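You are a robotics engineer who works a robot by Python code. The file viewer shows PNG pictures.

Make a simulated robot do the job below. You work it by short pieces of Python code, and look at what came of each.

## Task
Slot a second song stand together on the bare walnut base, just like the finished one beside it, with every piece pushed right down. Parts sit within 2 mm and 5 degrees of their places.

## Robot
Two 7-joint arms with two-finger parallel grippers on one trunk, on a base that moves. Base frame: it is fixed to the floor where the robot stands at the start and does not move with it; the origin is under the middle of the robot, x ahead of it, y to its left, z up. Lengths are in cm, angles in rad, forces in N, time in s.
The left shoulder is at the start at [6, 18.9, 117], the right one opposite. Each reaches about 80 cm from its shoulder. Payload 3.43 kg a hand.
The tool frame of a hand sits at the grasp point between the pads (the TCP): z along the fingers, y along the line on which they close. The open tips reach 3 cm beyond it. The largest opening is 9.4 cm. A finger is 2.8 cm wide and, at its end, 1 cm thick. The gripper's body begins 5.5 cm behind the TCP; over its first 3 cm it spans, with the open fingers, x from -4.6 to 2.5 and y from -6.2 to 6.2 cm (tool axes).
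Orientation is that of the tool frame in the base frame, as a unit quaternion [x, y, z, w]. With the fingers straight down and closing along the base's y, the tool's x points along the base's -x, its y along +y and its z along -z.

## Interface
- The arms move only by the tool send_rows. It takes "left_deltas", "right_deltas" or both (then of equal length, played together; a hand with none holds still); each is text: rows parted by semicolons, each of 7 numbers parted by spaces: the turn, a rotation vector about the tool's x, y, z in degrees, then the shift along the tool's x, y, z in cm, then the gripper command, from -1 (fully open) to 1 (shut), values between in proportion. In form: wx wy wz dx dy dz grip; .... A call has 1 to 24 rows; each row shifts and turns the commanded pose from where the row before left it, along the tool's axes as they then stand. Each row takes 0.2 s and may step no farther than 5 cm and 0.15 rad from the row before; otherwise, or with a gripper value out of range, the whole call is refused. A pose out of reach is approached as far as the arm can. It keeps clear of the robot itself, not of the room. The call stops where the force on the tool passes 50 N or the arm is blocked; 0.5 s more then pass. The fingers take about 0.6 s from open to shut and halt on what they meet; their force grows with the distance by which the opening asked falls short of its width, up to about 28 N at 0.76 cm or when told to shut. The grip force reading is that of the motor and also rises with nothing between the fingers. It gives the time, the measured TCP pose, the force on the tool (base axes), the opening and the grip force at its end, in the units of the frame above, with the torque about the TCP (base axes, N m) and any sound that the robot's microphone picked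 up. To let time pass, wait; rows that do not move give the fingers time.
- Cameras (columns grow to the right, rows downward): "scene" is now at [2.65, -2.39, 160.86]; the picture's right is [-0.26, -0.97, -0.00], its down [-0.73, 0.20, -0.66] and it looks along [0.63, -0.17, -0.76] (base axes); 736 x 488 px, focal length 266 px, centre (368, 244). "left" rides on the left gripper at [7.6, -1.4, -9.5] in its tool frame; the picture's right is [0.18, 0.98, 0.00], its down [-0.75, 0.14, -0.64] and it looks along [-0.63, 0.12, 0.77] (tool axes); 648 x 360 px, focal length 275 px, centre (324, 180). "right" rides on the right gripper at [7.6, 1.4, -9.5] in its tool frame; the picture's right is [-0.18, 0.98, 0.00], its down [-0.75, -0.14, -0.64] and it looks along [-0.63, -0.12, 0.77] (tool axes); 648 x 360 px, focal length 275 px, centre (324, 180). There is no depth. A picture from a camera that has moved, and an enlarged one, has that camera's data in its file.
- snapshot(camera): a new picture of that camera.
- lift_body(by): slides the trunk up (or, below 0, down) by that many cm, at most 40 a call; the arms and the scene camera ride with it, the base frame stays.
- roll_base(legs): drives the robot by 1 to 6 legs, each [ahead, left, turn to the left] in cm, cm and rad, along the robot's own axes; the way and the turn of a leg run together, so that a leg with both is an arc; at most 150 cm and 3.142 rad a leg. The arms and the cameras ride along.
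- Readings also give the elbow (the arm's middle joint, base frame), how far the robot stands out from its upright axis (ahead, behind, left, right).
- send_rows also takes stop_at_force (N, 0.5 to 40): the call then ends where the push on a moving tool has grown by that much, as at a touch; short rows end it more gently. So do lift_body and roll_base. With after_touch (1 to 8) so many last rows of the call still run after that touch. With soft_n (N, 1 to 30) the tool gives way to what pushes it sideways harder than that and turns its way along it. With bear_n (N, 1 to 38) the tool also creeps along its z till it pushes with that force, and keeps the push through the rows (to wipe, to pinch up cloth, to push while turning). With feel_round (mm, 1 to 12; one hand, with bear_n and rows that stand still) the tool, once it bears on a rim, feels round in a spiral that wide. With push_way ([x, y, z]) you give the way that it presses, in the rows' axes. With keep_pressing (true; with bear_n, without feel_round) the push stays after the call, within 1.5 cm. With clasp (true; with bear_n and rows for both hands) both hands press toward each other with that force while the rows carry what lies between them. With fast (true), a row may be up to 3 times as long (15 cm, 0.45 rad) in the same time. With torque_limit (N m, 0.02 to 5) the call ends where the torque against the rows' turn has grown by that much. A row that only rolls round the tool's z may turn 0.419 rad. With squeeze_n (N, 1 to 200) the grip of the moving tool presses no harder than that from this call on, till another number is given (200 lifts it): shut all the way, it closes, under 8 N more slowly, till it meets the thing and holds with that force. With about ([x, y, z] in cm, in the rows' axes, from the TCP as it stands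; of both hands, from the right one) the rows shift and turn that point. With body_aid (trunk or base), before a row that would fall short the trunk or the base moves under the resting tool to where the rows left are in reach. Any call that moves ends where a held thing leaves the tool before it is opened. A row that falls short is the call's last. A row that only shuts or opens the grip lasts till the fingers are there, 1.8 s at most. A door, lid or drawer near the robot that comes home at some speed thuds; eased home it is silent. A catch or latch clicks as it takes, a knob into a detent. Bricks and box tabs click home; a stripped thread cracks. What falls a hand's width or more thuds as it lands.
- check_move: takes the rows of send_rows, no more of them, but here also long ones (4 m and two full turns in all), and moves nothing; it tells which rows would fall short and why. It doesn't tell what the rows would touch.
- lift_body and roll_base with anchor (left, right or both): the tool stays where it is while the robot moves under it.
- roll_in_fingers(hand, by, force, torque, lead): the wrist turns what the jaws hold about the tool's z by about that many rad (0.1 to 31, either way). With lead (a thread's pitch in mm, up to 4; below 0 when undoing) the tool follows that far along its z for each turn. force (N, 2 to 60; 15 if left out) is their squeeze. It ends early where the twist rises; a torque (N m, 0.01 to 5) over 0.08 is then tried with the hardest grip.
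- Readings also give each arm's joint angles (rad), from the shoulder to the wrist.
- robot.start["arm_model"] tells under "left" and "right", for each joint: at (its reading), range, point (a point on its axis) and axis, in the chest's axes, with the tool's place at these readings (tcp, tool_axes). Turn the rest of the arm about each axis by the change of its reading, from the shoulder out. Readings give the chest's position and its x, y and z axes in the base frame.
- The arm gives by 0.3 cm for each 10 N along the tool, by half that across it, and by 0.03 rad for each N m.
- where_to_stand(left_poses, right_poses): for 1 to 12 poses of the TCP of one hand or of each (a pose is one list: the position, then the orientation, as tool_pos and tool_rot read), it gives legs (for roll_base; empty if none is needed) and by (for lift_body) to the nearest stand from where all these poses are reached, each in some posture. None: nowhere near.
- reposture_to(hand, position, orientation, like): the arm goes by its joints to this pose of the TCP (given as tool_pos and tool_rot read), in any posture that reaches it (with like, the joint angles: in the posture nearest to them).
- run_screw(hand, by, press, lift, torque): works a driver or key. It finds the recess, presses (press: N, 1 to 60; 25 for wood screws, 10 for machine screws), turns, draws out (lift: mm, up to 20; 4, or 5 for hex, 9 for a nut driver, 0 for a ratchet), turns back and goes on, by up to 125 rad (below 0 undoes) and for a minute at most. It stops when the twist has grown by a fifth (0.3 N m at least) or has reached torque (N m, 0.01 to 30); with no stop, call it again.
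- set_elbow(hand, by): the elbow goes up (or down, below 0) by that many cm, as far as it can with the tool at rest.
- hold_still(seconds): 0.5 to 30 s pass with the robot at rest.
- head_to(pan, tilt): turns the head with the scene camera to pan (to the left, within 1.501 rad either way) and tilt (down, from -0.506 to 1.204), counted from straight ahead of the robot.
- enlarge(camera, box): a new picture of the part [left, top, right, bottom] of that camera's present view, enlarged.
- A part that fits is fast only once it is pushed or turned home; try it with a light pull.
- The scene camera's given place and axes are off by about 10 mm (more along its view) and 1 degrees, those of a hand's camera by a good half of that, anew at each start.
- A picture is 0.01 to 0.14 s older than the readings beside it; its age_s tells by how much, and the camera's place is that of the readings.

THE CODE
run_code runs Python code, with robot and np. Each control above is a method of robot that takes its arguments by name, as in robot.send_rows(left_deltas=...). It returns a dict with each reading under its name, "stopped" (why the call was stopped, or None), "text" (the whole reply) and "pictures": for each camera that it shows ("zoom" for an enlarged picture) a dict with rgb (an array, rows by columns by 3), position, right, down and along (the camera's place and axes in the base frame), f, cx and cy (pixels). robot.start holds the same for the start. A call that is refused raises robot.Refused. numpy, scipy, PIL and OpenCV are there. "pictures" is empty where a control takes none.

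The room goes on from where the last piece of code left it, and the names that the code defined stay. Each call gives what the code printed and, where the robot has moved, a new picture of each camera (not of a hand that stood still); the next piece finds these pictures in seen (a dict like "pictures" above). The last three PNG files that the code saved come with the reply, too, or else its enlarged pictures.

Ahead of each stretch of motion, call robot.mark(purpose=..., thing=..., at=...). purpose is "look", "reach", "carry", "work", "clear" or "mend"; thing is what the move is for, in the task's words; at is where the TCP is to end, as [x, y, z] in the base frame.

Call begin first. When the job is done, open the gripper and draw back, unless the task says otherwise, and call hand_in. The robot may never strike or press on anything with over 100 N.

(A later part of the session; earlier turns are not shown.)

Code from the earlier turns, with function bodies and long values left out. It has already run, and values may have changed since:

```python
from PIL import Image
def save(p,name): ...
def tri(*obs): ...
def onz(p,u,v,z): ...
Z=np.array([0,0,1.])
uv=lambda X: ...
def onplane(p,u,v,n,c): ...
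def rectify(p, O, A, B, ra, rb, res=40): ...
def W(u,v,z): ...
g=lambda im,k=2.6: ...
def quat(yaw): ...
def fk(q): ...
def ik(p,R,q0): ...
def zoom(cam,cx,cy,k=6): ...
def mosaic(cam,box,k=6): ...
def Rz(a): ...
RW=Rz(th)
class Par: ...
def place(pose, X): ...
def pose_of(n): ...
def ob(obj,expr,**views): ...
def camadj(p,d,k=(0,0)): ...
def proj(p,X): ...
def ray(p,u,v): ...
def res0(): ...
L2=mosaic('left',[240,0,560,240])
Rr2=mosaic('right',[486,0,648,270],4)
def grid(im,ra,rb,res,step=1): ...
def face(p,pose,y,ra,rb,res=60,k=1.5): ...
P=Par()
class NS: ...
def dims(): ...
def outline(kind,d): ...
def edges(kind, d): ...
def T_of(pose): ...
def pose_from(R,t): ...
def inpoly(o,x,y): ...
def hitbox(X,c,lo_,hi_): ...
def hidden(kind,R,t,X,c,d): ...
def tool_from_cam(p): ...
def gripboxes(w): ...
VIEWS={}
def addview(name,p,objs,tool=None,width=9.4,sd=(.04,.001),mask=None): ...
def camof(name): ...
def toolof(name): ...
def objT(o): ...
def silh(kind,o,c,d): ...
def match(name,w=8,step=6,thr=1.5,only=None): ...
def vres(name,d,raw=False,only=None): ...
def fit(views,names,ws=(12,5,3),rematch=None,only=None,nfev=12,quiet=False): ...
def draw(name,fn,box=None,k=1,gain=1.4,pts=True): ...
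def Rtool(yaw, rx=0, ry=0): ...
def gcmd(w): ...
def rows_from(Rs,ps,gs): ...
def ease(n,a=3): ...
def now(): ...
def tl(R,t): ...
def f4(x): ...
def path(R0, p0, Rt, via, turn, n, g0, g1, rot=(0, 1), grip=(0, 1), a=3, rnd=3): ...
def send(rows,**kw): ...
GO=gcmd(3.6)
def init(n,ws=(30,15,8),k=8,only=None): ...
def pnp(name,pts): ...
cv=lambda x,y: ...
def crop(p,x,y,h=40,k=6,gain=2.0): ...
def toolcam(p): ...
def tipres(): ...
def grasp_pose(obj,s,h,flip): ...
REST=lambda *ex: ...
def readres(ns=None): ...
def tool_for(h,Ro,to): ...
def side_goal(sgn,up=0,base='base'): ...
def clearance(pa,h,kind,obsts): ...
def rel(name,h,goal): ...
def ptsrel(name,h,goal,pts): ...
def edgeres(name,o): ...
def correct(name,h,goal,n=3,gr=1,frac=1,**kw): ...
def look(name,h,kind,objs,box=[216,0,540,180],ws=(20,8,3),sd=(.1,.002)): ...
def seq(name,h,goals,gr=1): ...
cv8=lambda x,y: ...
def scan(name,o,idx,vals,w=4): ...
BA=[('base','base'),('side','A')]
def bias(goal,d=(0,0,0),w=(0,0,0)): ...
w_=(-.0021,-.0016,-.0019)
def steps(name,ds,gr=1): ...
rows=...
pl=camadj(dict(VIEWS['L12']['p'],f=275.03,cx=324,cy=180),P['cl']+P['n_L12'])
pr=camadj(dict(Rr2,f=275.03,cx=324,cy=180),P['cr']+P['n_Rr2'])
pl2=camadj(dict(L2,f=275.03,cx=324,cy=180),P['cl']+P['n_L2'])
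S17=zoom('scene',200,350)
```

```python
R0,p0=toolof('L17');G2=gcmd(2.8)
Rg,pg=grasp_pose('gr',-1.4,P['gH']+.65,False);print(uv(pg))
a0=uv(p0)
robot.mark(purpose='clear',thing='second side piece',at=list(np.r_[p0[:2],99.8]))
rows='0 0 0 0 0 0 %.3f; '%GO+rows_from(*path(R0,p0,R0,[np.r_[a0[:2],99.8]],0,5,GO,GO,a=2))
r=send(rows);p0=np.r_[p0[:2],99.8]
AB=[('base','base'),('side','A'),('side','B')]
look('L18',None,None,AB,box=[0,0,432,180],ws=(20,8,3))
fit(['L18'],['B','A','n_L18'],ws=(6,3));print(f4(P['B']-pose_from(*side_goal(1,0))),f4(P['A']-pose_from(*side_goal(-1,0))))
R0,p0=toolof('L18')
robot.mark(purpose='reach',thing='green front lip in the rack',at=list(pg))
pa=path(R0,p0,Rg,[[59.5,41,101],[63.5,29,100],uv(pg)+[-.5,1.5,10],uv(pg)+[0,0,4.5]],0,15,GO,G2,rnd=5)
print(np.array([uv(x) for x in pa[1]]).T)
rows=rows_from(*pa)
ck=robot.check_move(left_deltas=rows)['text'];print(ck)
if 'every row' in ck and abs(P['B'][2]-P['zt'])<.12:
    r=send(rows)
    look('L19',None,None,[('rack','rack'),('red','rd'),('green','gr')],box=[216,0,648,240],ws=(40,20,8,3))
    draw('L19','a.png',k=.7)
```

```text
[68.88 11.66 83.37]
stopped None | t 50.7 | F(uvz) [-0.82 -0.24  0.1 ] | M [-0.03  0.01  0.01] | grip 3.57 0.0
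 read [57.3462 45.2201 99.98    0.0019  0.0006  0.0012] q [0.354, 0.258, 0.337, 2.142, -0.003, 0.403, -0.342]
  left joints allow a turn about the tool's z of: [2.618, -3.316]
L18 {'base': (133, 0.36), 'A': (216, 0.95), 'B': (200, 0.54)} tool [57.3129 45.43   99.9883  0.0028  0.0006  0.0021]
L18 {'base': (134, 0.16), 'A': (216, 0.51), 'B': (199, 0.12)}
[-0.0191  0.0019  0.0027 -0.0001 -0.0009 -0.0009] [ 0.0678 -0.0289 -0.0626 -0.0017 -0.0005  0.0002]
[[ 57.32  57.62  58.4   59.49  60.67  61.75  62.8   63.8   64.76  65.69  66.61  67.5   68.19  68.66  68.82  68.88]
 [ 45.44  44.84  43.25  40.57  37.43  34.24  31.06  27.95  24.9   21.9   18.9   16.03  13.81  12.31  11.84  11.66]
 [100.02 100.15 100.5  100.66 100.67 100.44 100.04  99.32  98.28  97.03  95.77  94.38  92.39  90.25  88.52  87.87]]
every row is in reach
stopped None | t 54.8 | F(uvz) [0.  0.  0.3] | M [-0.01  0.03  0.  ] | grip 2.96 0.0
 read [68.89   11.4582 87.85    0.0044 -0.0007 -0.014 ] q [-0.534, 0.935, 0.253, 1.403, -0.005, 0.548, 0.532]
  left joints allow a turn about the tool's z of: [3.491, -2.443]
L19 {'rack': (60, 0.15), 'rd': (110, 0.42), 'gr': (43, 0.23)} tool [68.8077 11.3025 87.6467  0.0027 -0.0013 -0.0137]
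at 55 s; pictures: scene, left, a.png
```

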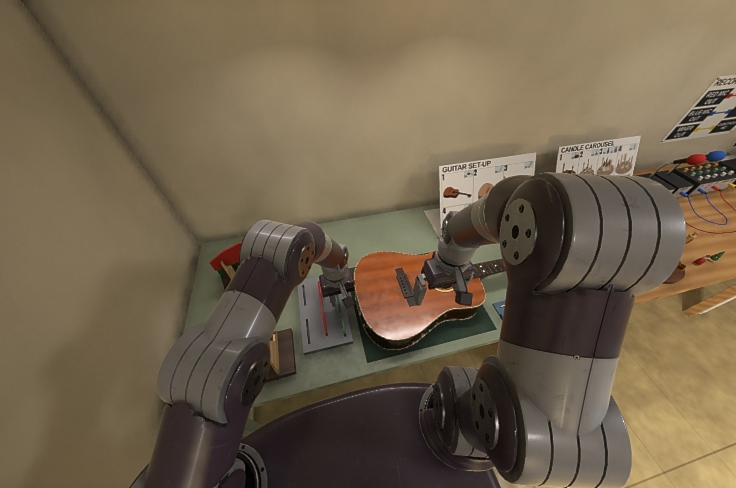

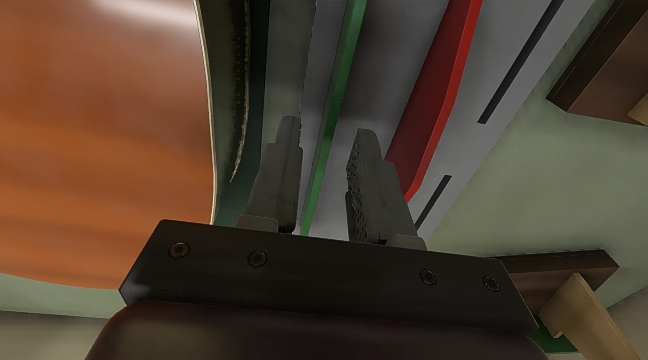

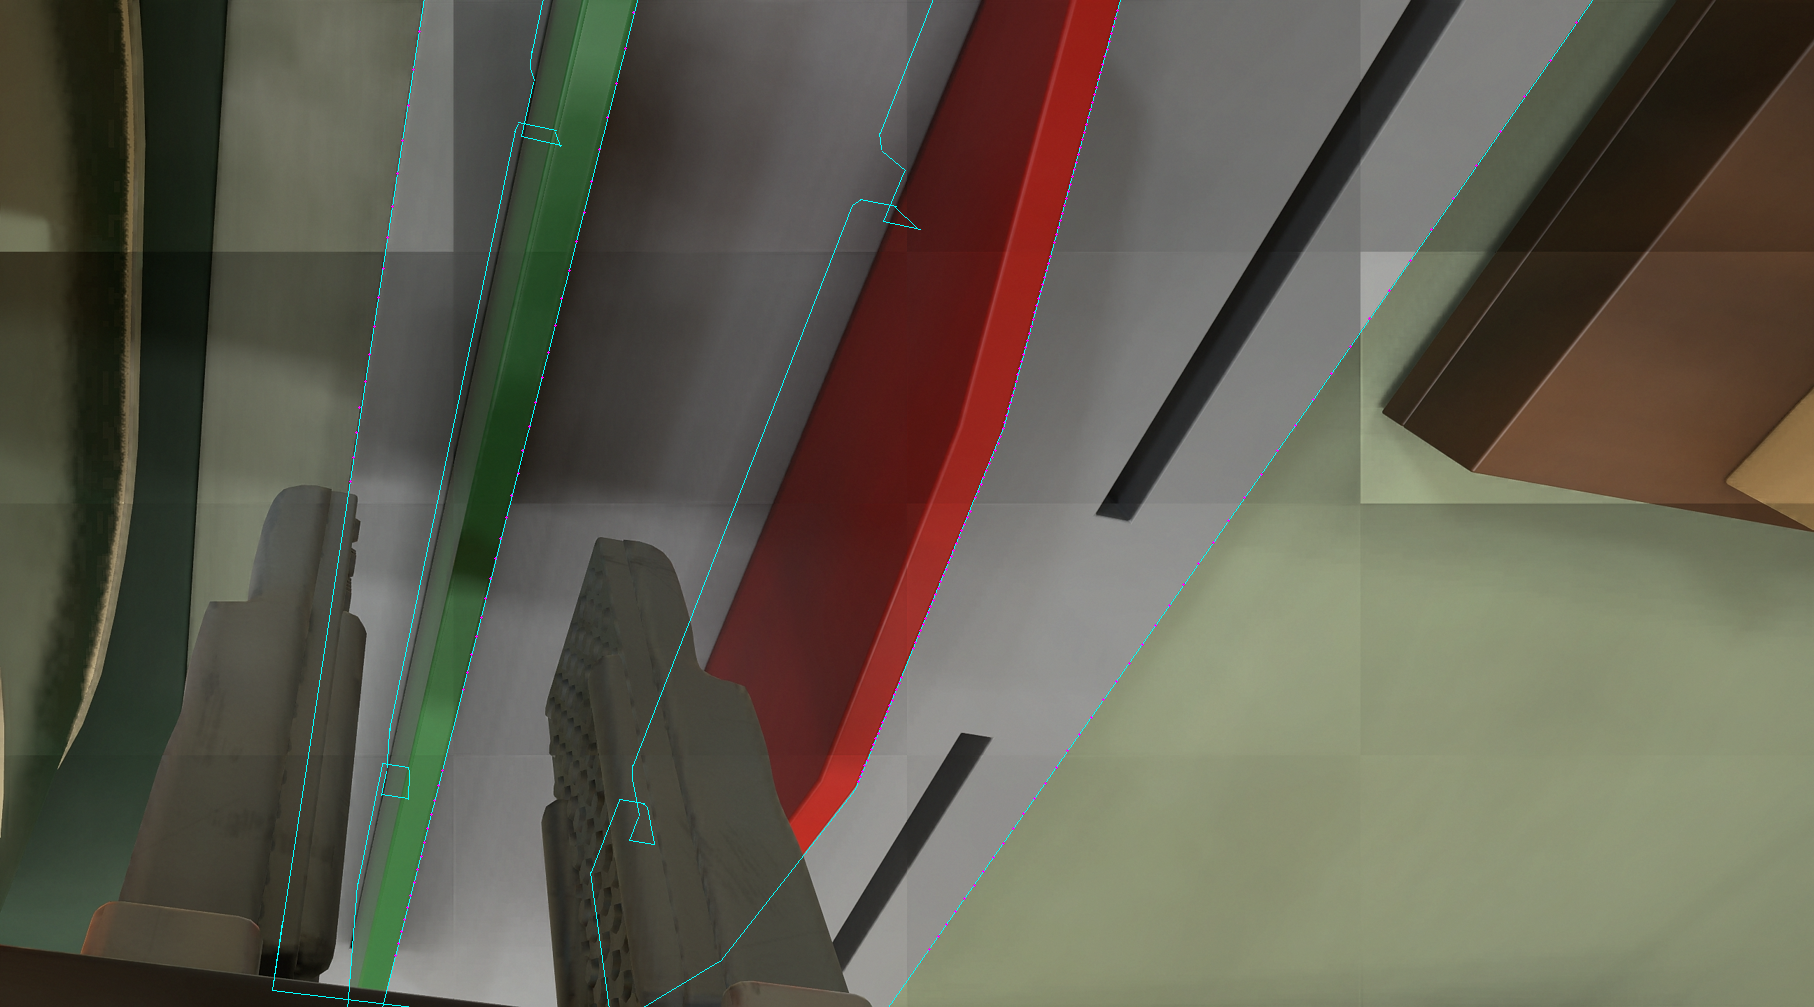

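```python
R0,p0=toolof('L19')
rows=rows_from(*path(R0,p0,Rg,[uv(pg)+[0,-.02,2],uv(pg)+[0,-.02,0]],0,5,G2,G2,a=2))+'; 0 0 0 0 0 0 1'
r=send(rows)
if r['stopped'] is None and .2<r['left_grip_width']<1.1 and np.linalg.norm(r['left_ft_force'])<6:
    robot.mark(purpose='carry',thing='green front lip to the low notches of the two sides',at=list(W(64.2,40.3,86.1)))
    r=send(rows_from(*path(Rg,pg,Rg,[uv(pg)+[0,0,10]],0,8,1,1,a=3.5)))
    P.add('h3',[-1.4,0,-(P['gH']+.65),0,0,0],[.3,.03,.3,.004,.01,.004])
    look('L20','h3','green',[('rack','rack'),('red','rd'),('base','base')],box=[216,0,648,240],ws=(30,15,6,3))
    Rr20=mosaic('right',[486,0,648,240],6)
    addview('Rr20',Rr20,[('rack','rack'),('red','rd'),('green',('h3','L20'))],tool=toolof('L20'),width=.6,sd=(.1,.002),mask=lambda x,y:y>(595+1.15*(x-324)/1.5)*1.5)
    init('Rr20',only=['rack','rd'],ws=(20,8,3))
    draw('L20','a.png',k=.7);draw('Rr20','b.png')
    Image.fromarray(face(camof('Rr20'),pose_from(*objT(('h3','L20'))),.3,(-12,12),(-1,6),res=80,k=2)).save('c.png')
```

```text
stopped None | t 56.6 | F(uvz) [-1.34 -1.38  1.3 ] | M [-0.03  0.03  0.  ] | grip 0.5 28.6
 read [69.0758 11.8103 83.53    0.0051  0.0037 -0.0222] q [-0.527, 1.044, 0.269, 1.333, -0.005, 0.497, 0.517]
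  left joints allow a turn about the tool's z of: [3.491, -2.443]
stopped None | t 58.6 | F(uvz) [ 0.22 -0.46 -0.3 ] | M [0.03 0.01 0.01] | grip 0.5 28.0
 read [68.9118 11.8122 93.35    0.0051  0.0037 -0.0222] q [-0.527, 0.805, 0.236, 1.463, -0.005, 0.644, 0.517]
  left joints allow a turn about the tool's z of: [3.491, -2.443]
L20 {'rack': (76, 0.28), 'rd': (114, 0.16), 'base': (95, 0.92), 'h3': (57, 2.59)} tool [68.8934 11.6695 93.3504  0.0034  0.0005 -0.0221]
at 59 s; pictures: scene, left, a.png, b.png, c.png
```

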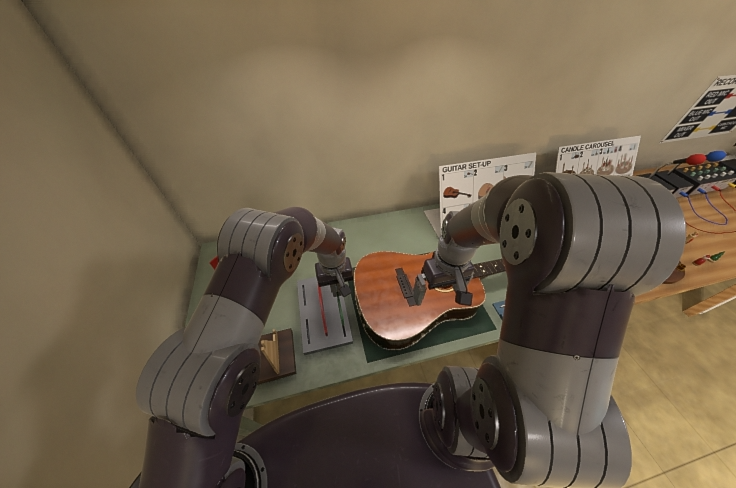

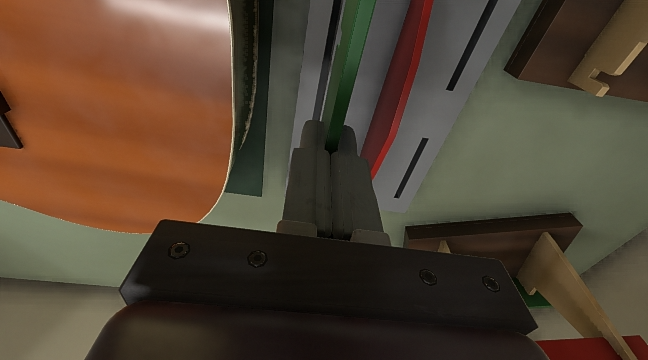

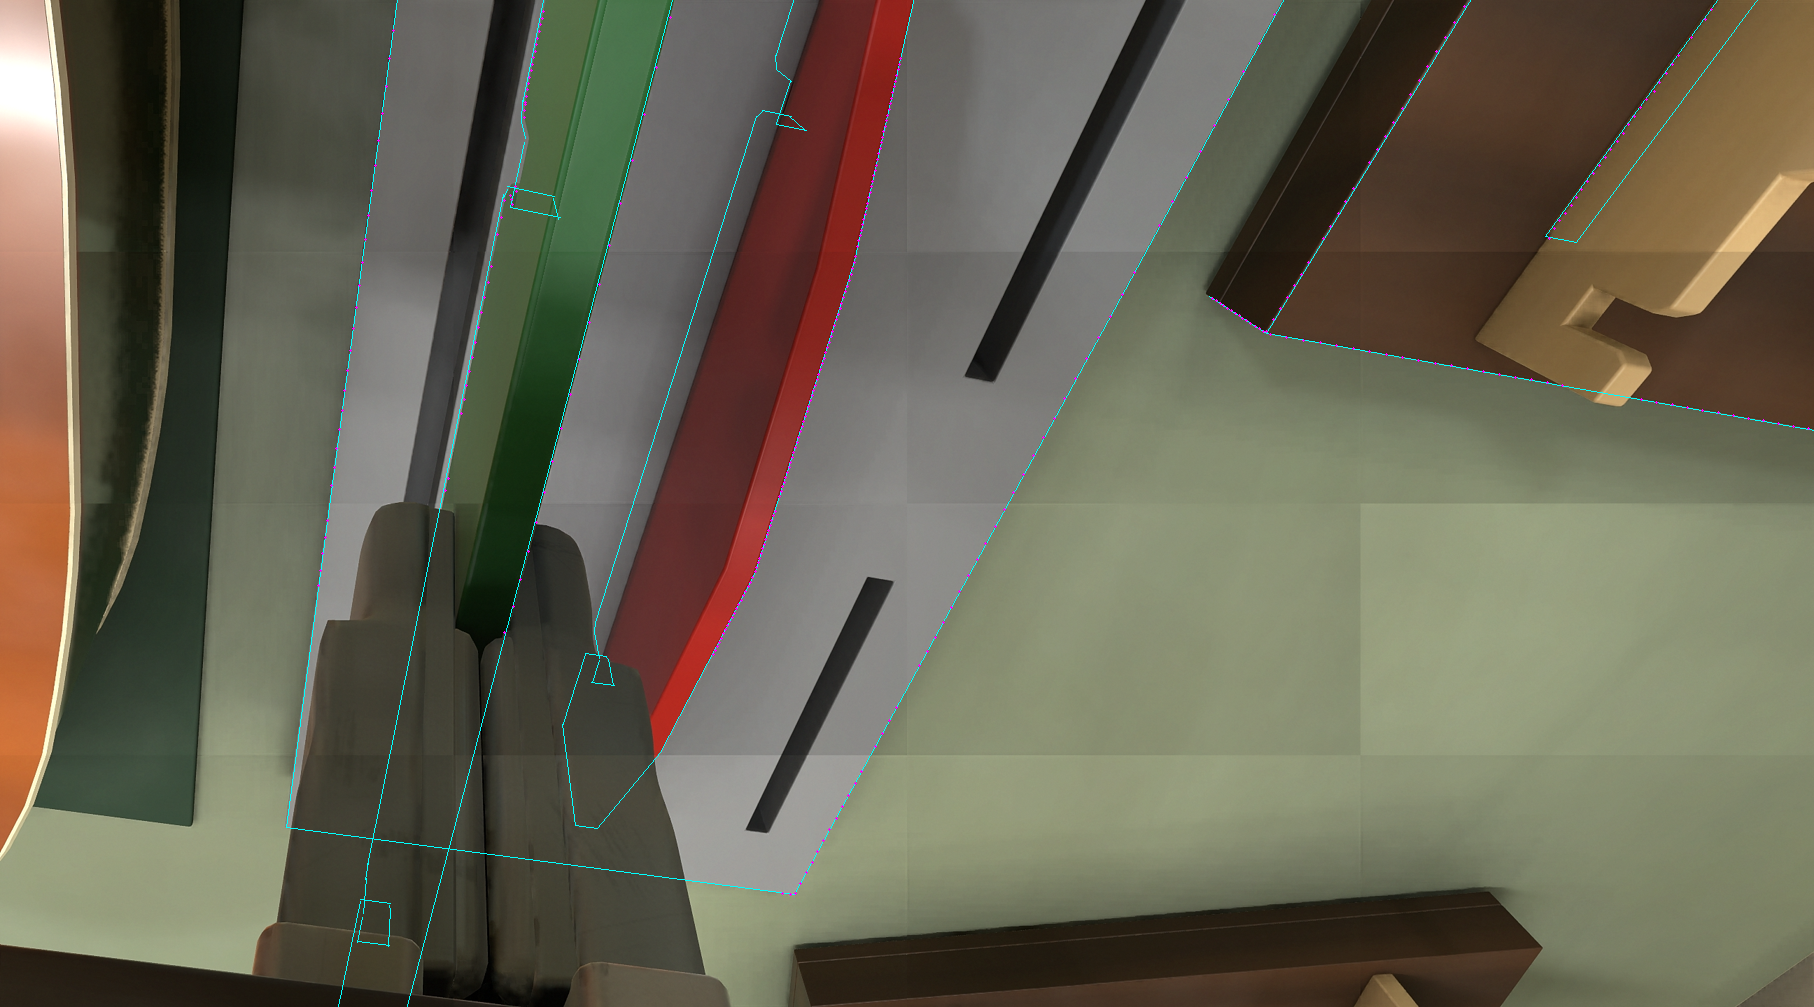

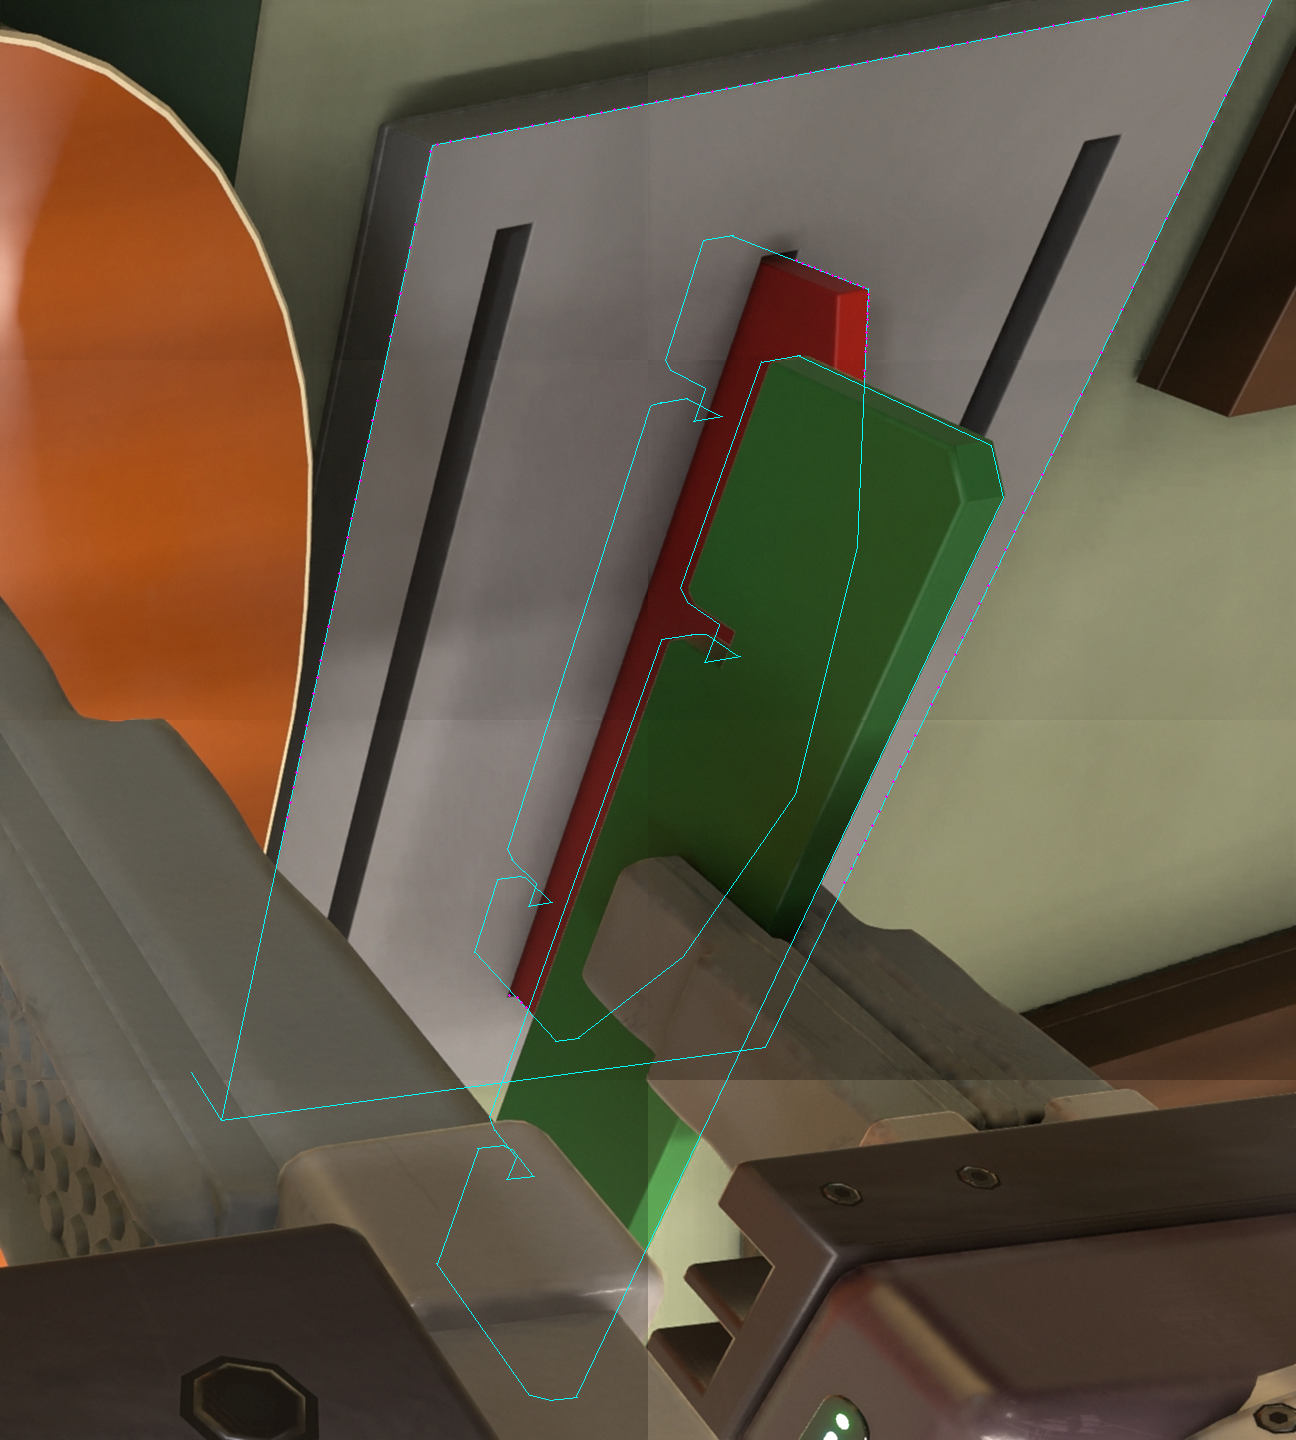

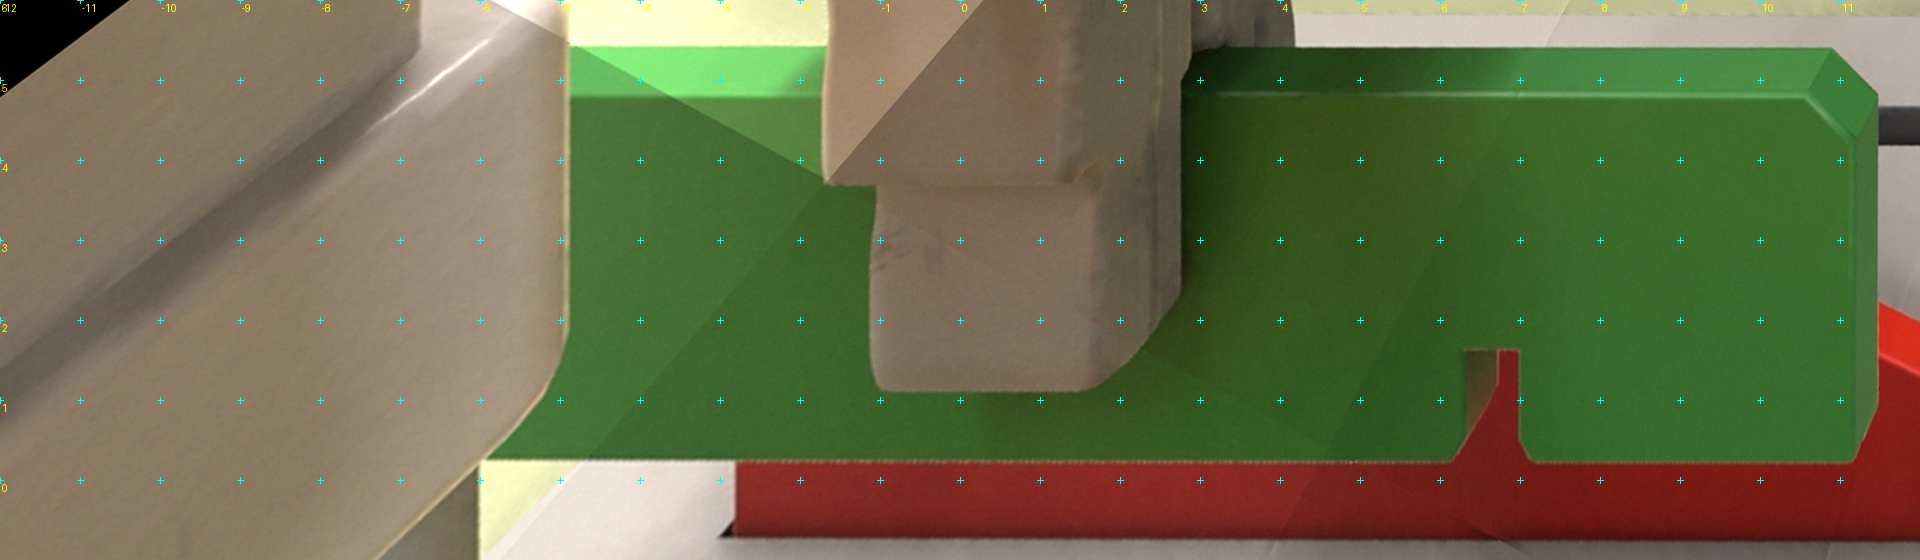

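```python
P.add('gH',4.57,.1);P.add('gd',1.4,.1);P.add('h3',[-1.32,0,-5.22,0,0,0],[.2,.03,.2,.004,.006,.004])
VIEWS['Rr20']['mask']=lambda x,y:(y>850+1.16*(x-290))|((y>1105)&(x<545))
VIEWS['L20']['objs'].append(('side','A'))
fit(['L20','Rr20'],['h3','gH','gd','pw'],ws=(10,6,3),only=[('h3','L20')]);P.show()
edgeres('L20',('h3','L20'));edgeres('Rr20',('h3','L20'))
draw('L20','a.png',box=(640,60,1000,400),k=3,pts=True)
Image.fromarray(g(VIEWS['L20']['p']['rgb'][60:400,640:1000],1.4)).resize((1080,1020),Image.BICUBIC).save('b.png')
def plate_goal(which,up,sgn=1):
    # frame of the board when home in the two sides' notches (x toward side B if sgn>0)
    d=dims();s,h=(d.nG,d.hS) if which=='green' else (d.nR,d.H)
    a,b=[objT(o)[0]@np.array([s,0,h])+objT(o)[1] for o in 'AB']
    x=(b-a)*sgn;x[2]=0;x/=np.linalg.norm(x);c=(a+b)/2;c[2]=P['zt']+h-d.nd-(d.gd if which=='green' else d.pd)+up
    return np.c_[x,np.cross(Z,x),Z],c
OV=P['nd']+P['gd']
Rg,pg=tool_for('h3',*plate_goal('green',OV+.9));print(f4(tl(Rg,pg)),OV)
R0,p0=toolof('L20')
pa=path(R0,p0,Rg,[[70.5,22,94],[69,33,94],[66,39.5,93],uv(pg)+[0,0,1.5],uv(pg)],-np.pi/2,16,1,1,rot=(0,.85),rnd=4)
rows=rows_from(*pa)
clearance(pa,'h3','green',[('rack','rack'),('red','rd')]+AB)
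print(robot.check_move(left_deltas=rows)['text'])
```

```text
L20 {'rack': (76, 0.28), 'rd': (114, 0.16), 'base': (95, 0.92), 'h3': (72, 0.3)}
Rr20 {'rack': (132, 0.12), 'rd': (28, 0.17), 'h3': (167, 0.29)}
h3 [-1.3429 -0.0179 -5.267   0.0013  0.0009  0.0013] +- [0.0039 0.0049 0.009  0.0008 0.0012 0.0007]
gH [4.6194] +- [0.0094]
gd [1.3969] +- [0.0111]
pw [0.3244] +- [0.0039]
('h3', 'L20') {6: (18, -0.42), 9: (13, -0.14), 10: (3, 2.86), 11: (3, 0.52), 12: (15, 0.0), 33: (18, -0.19), 44: (2, 1.71)}
('h3', 'L20') {6: (50, 0.47), 9: (4, -0.05), 10: (6, 0.16), 11: (2, -0.01), 12: (39, -0.14), 25: (2, 0.48), 26: (2, -0.1), 31: (28, 0.44), 32: (7, 0.67), 33: (23, -0.39), 43: (4, 0.06)}
[64.1998 40.2621 89.6796  0.0009 -0.0012 -1.5617] 3.056901421554902
rack [8.2 8.2 8.3 8.5 8.6 8.7 8.8 8.9 8.9 8.8 8.7 8.5 8.1 7.4 6.8 5.8 5.4]
rd [ 6.3  5.8  4.8  3.5  3.4  4.1  4.7  4.9  4.9  5.1  5.8  6.8  8.3  9.6 10.5 10.6 10.5]
base [17.7 17.  15.  12.4 10.1  8.6  8.4  8.4  8.4  8.4  8.3  8.1  7.7  6.8  5.8  4.6  4.1]
A [20.4 19.6 17.3 13.9 10.4  7.   4.2  3.3  5.1  6.1  6.3  6.1  5.2  4.   2.8  1.8  1.3]
B [33.6 32.7 30.4 27.1 23.5 20.  16.7 13.5 10.5  8.   6.2  5.2  4.7  3.8  2.8  1.7  1.3]
every row is in reach
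at 59 s; pictures: scene, a.png, b.png
```

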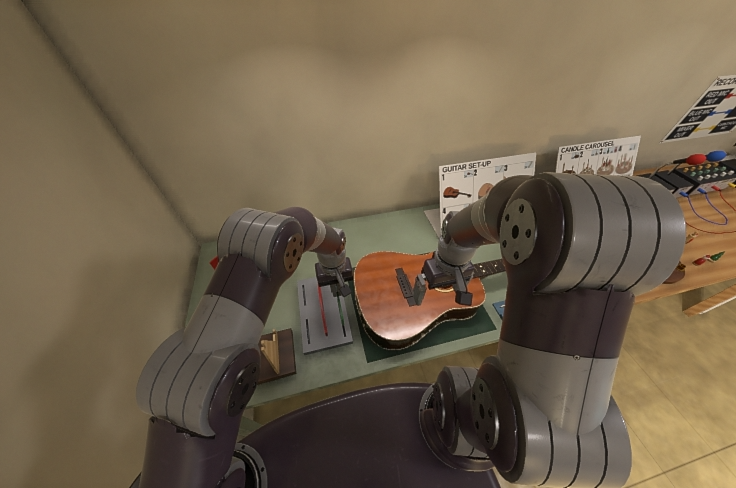

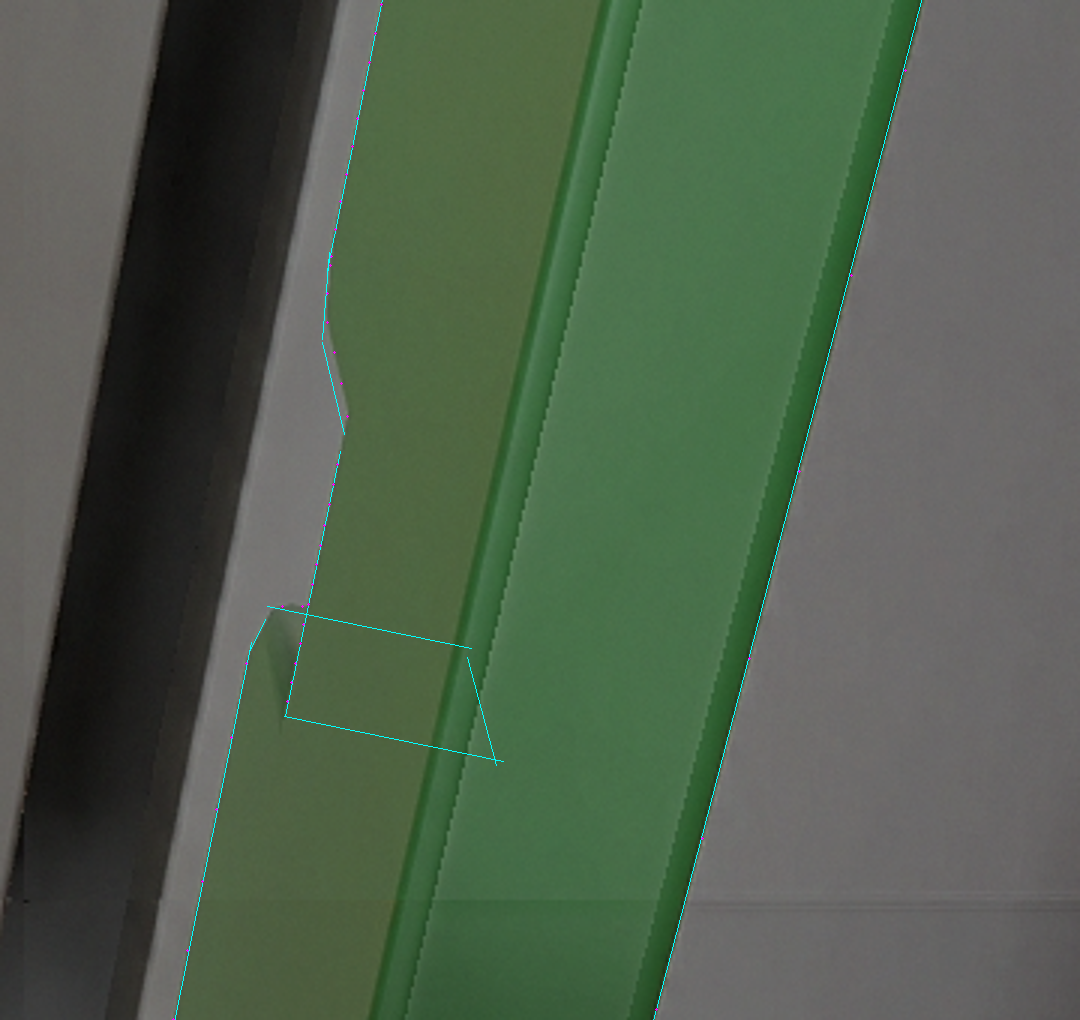

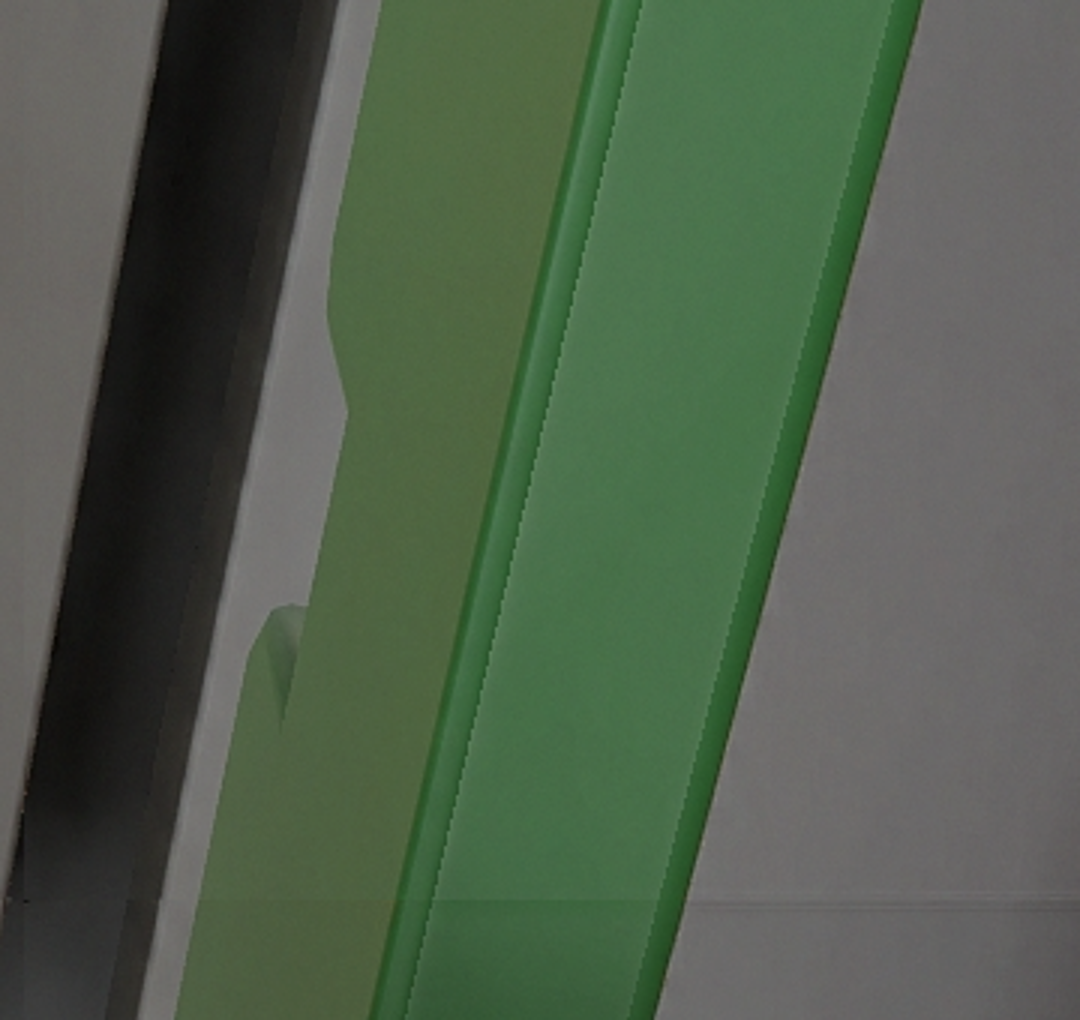

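```python
P.v['pw'][:]=.345
pa=path(R0,p0,Rg,[[72,21.5,94.3],[71,32,94],[66.5,39,93],uv(pg)+[0,0,1.5],uv(pg)],-np.pi/2,17,1,1,rot=(0,.8),rnd=4)
rows=rows_from(*pa)
clearance(pa,'h3','green',[('red','rd')]+AB)
ck=robot.check_move(left_deltas=rows)['text'];print(ck)
if 'every row' in ck:
    r=send(rows)
    look('L21','h3','green',AB+[('rack','rack'),('red','rd')],box=[0,0,540,240],ws=(30,15,6,3))
    NT=[(P['sv'],0,0),(-P['sv'],0,0)]
    print(f4(rel('L21','h3',plate_goal('green',0))));print(f4(ptsrel('L21','h3',plate_goal('green',0),NT)))
    draw('L21','a.png',k=.6)
```

```text
rd [ 6.3  5.9  4.9  3.7  3.5  4.4  5.   5.3  5.4  5.2  5.2  5.9  6.9  8.4  9.6 10.4 10.6 10.5]
base [17.7 17.  15.2 12.7 10.5  9.   8.6  8.7  8.6  8.5  8.4  8.3  8.   7.5  6.6  5.6  4.6  4.1]
A [20.4 19.6 17.4 14.3 11.   8.1  5.8  5.   5.9  6.6  7.1  6.9  6.2  5.   3.8  2.7  1.8  1.3]
B [33.6 32.8 30.6 27.4 24.1 20.8 17.8 14.9 12.2  9.6  7.5  6.   5.3  4.7  3.6  2.6  1.7  1.3]
every row is in reach
stopped None | t 63.2 | F(uvz) [ 0.72  0.04 -0.7 ] | M [ 0.01 -0.    0.  ] | grip 0.5 28.3
 read [64.5388 40.4039 89.61   -0.0045 -0.     -1.564 ] q [0.161, 0.602, 0.459, 1.801, 0.019, 0.278, -1.735]
  left joints allow a turn about the tool's z of: [1.222, -4.712]
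L21 {'base': (63, 0.37), 'A': (30, 0.71), 'B': (144, 0.7), 'rack': (2, 0.08), 'h3': (65, 0.28)} tool [64.4523 40.5716 89.6087 -0.0043  0.0011 -1.5623]
[ 0.2392  0.2819  3.8929 -0.0052  0.0024 -0.0006]
[[0.2429 0.2819 3.8588]
 [0.2354 0.282  3.927 ]]
at 63 s; pictures: scene, left, a.png
```

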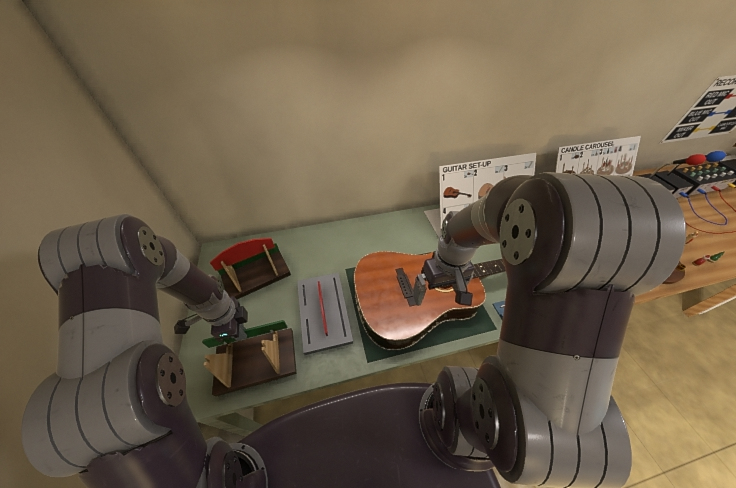

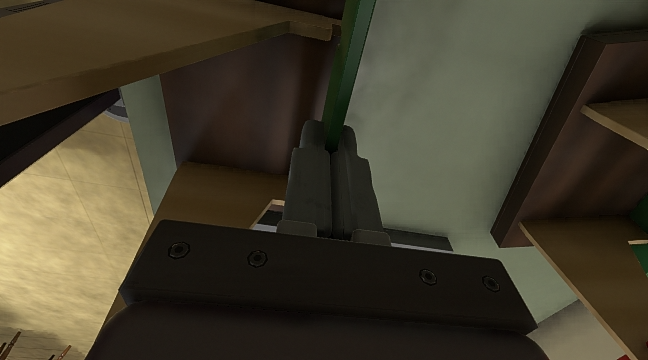

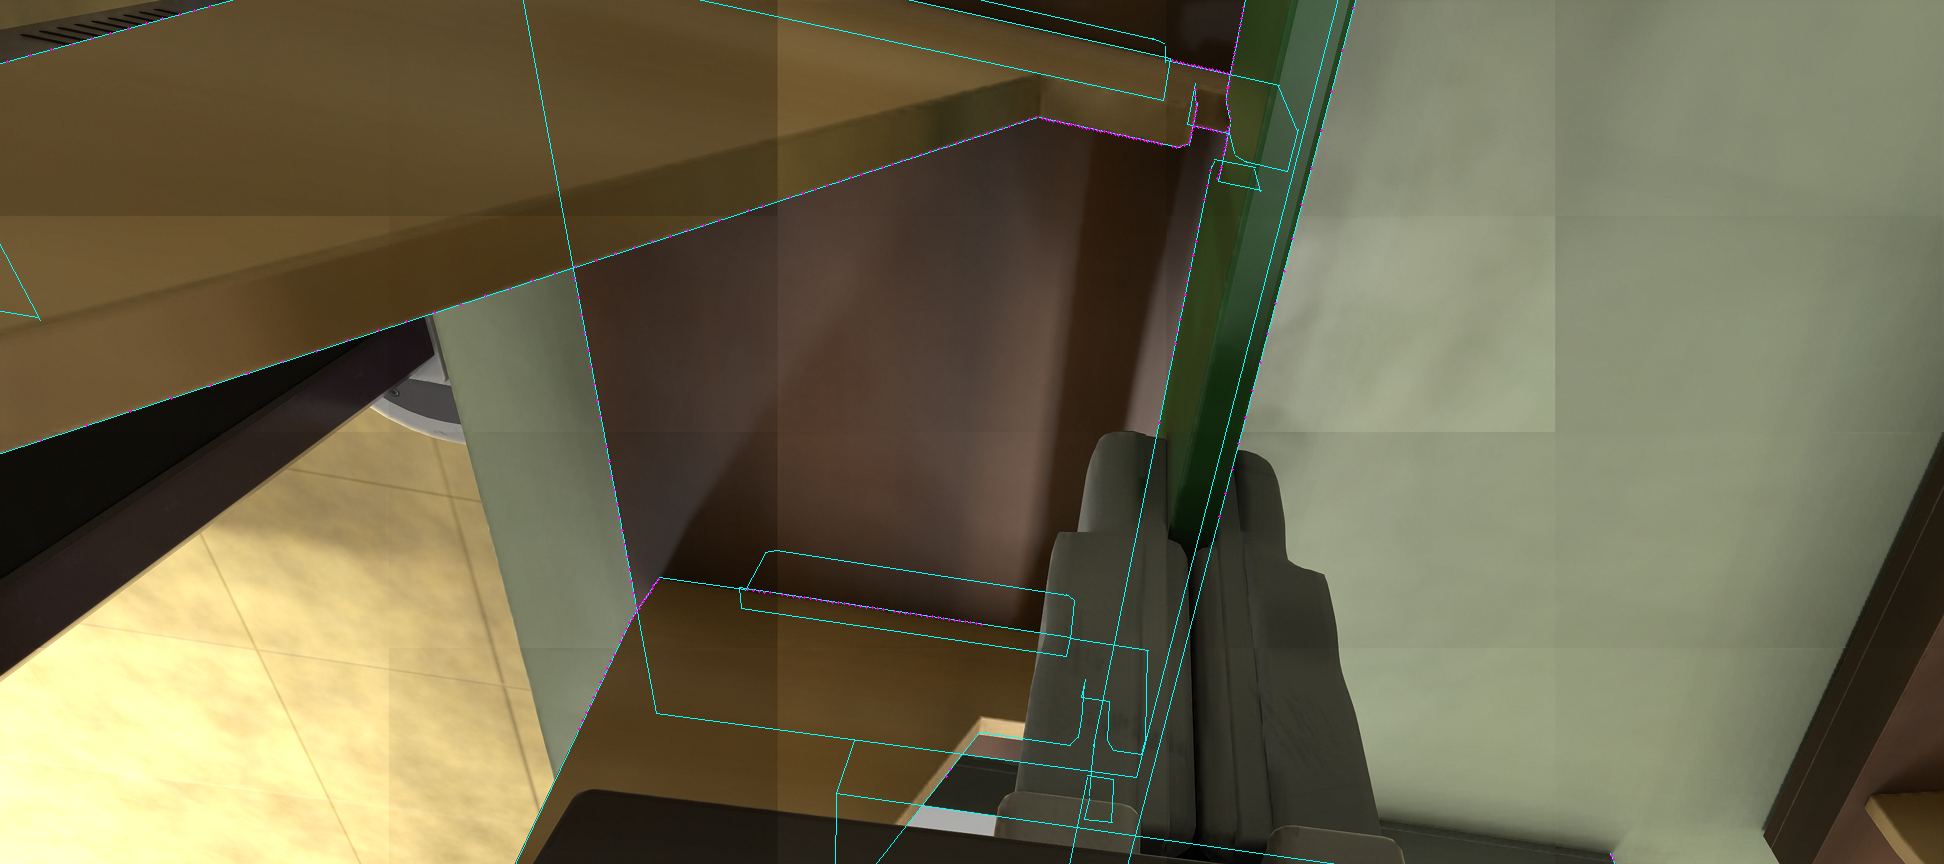

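```python
S21=zoom('scene',248,355);S21['cam']='scene'
addview('S21',S21,AB+[('green',('h3','L21'))],tool=toolof('L21'),width=.6,sd=(.1,.002))
init('S21',only=['base','A','B'],ws=(12,6,3))
P.add('tmp',pose_from(*objT(('h3','L21'))),[.3,.3,.05,.003,.003,.02])
VIEWS['S21']['objs']=AB+[('green','tmp')];fit(['S21'],['tmp'],ws=(5,3),only=['tmp']);print(f4(P['tmp']-P.m['tmp']),P.err['tmp'])
draw('S21','a.png',k=2.5,pts=False)
```

```text
S21 {'base': (132, 0.2), 'A': (59, 0.31), 'B': (66, 0.19), 'tmp': (82, 0.05)}
[ 0.0118  0.0122  0.0104 -0.0011 -0.0007 -0.002 ] [0.02 0.02 0.04 0.   0.   0.  ]
at 63 s; pictures: a.png
```

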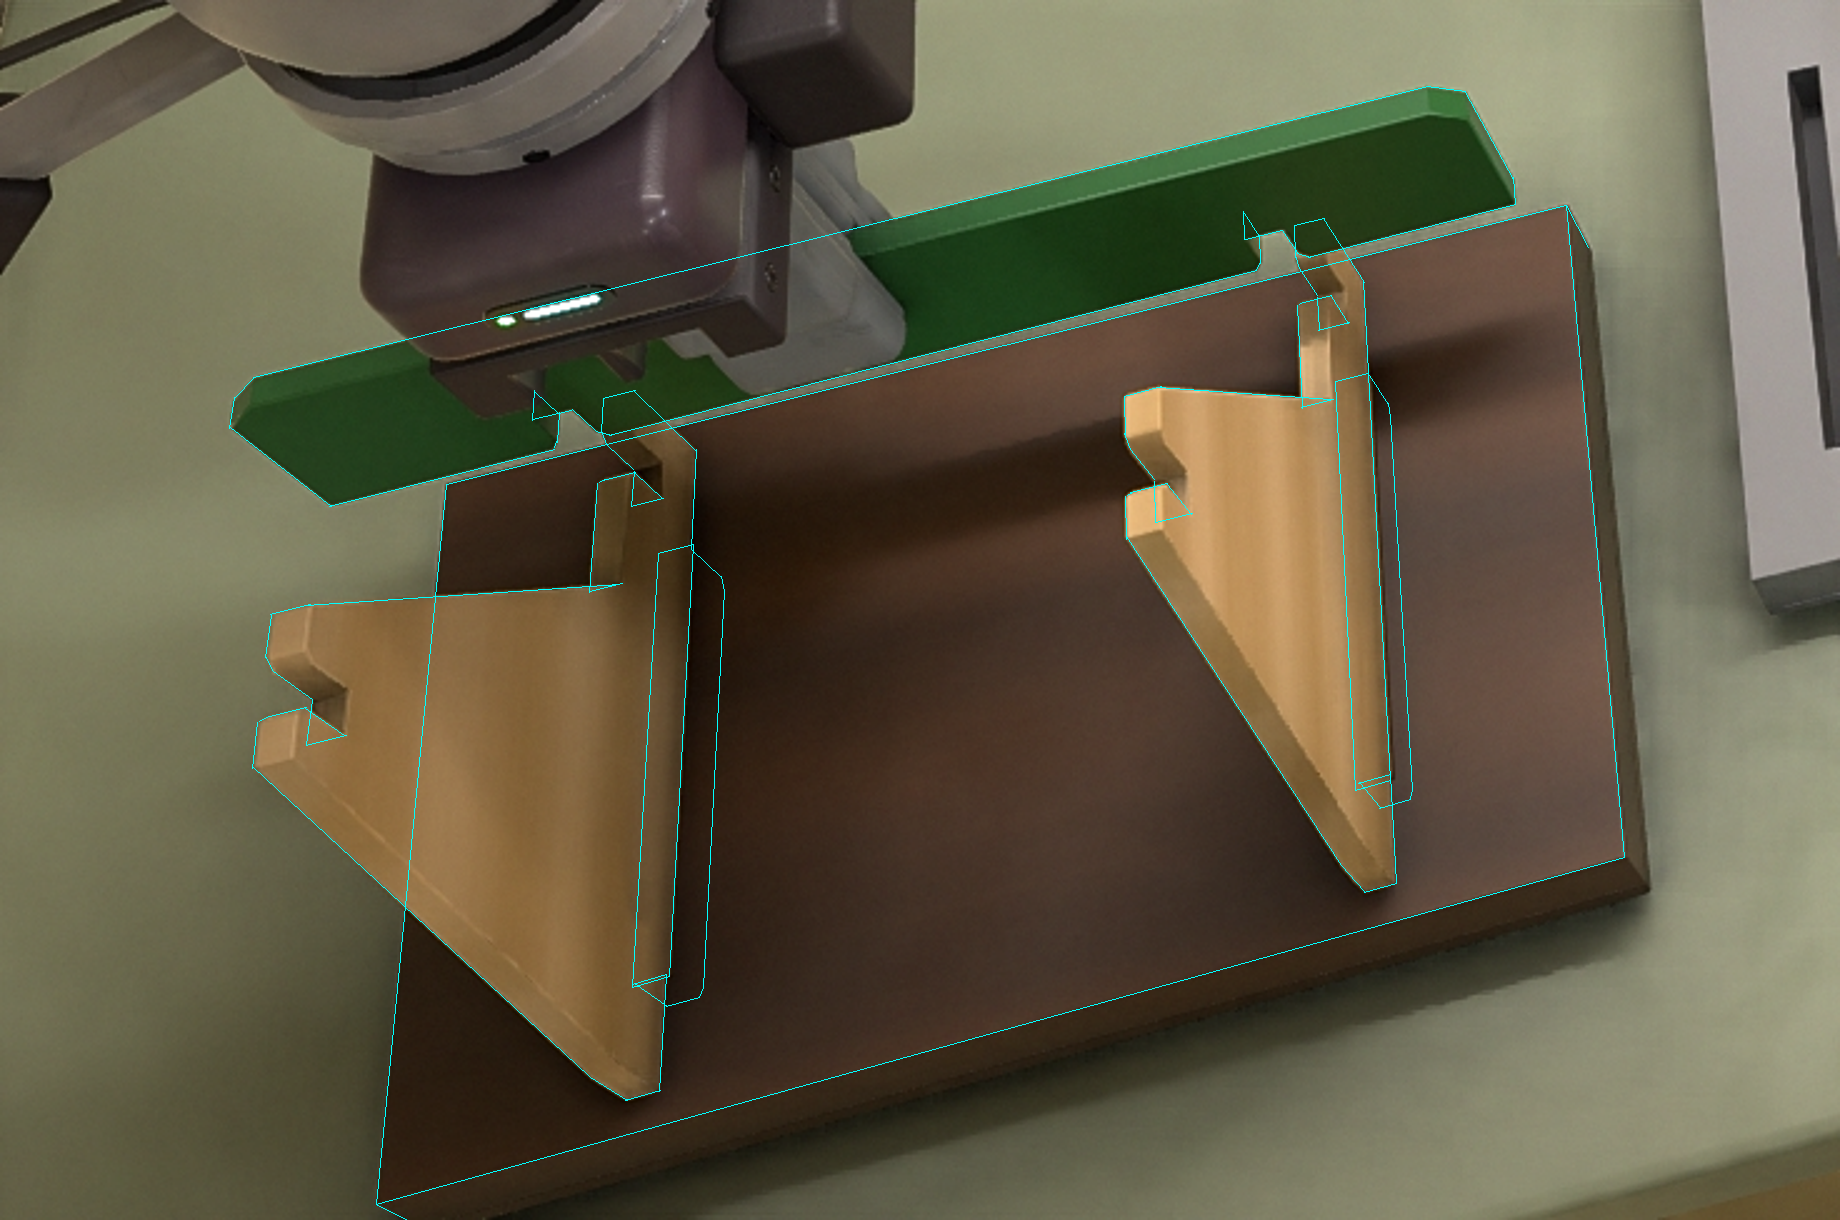

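```python
G=lambda z_:plate_goal('green',z_)
rows=seq('L21','h3',[bias(G(3.75),(.1,.12,0))]+[G(z_) for z_ in (3.55,3.3,3.05,2.8,2.5,2.1,1.6,1.1,.6,.2,-.1,-.35,-.6)])
r=send(rows,stop_at_force=8)
def check(tag,h,kind,objs,goal):
    look('L'+tag,h,kind,objs,box=[0,0,432,240]);print(f4(rel('L'+tag,h,goal)));print(f4(ptsrel('L'+tag,h,goal,NT)))
    S=zoom('scene',245,358);S['cam']='scene'
    addview('S'+tag,S,objs+[(kind,(h,'L'+tag))],tool=toolof('L'+tag),width=.6,sd=(.1,.002))
    init('S'+tag,only=[o for _,o in objs],ws=(12,6,3));draw('S'+tag,'a.png',k=2.5,pts=False)
check('22','h3','green',AB,G(0))
```

```text
stopped stopped in row 14 (left hand): the force on the tool changed by as much as was asked; the commanded pose now lies on the row's line, as far along as the tool got | t 66.5 | F(uvz) [-0.12 -0.34  0.1 ] | M [-0.04 -0.02  0.  ] | grip 0.5 27.9
 read [64.3649 40.0858 85.85    0.0036 -0.0018 -1.5622] q [0.148, 0.735, 0.443, 1.782, -0.014, 0.18, -1.691]
  left joints allow a turn about the tool's z of: [1.222, -4.712]
  stopped in row 14 (left hand): the force on the tool changed by as much as was asked; the commanded pose now lies on the row's line, as far along as the tool got
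L22 {'base': (53, 0.76), 'A': (20, 0.9), 'B': (158, 0.37), 'h3': (52, 0.46)} tool [64.2294 40.2648 85.7233 -0.0002  0.0039 -1.5614]
[ 0.0028 -0.0035  0.002  -0.0012  0.0052  0.0003]
[[ 0.0007 -0.0035 -0.0053]
 [ 0.0049 -0.0035  0.0093]]
at 66 s; pictures: scene, left, a.png
```

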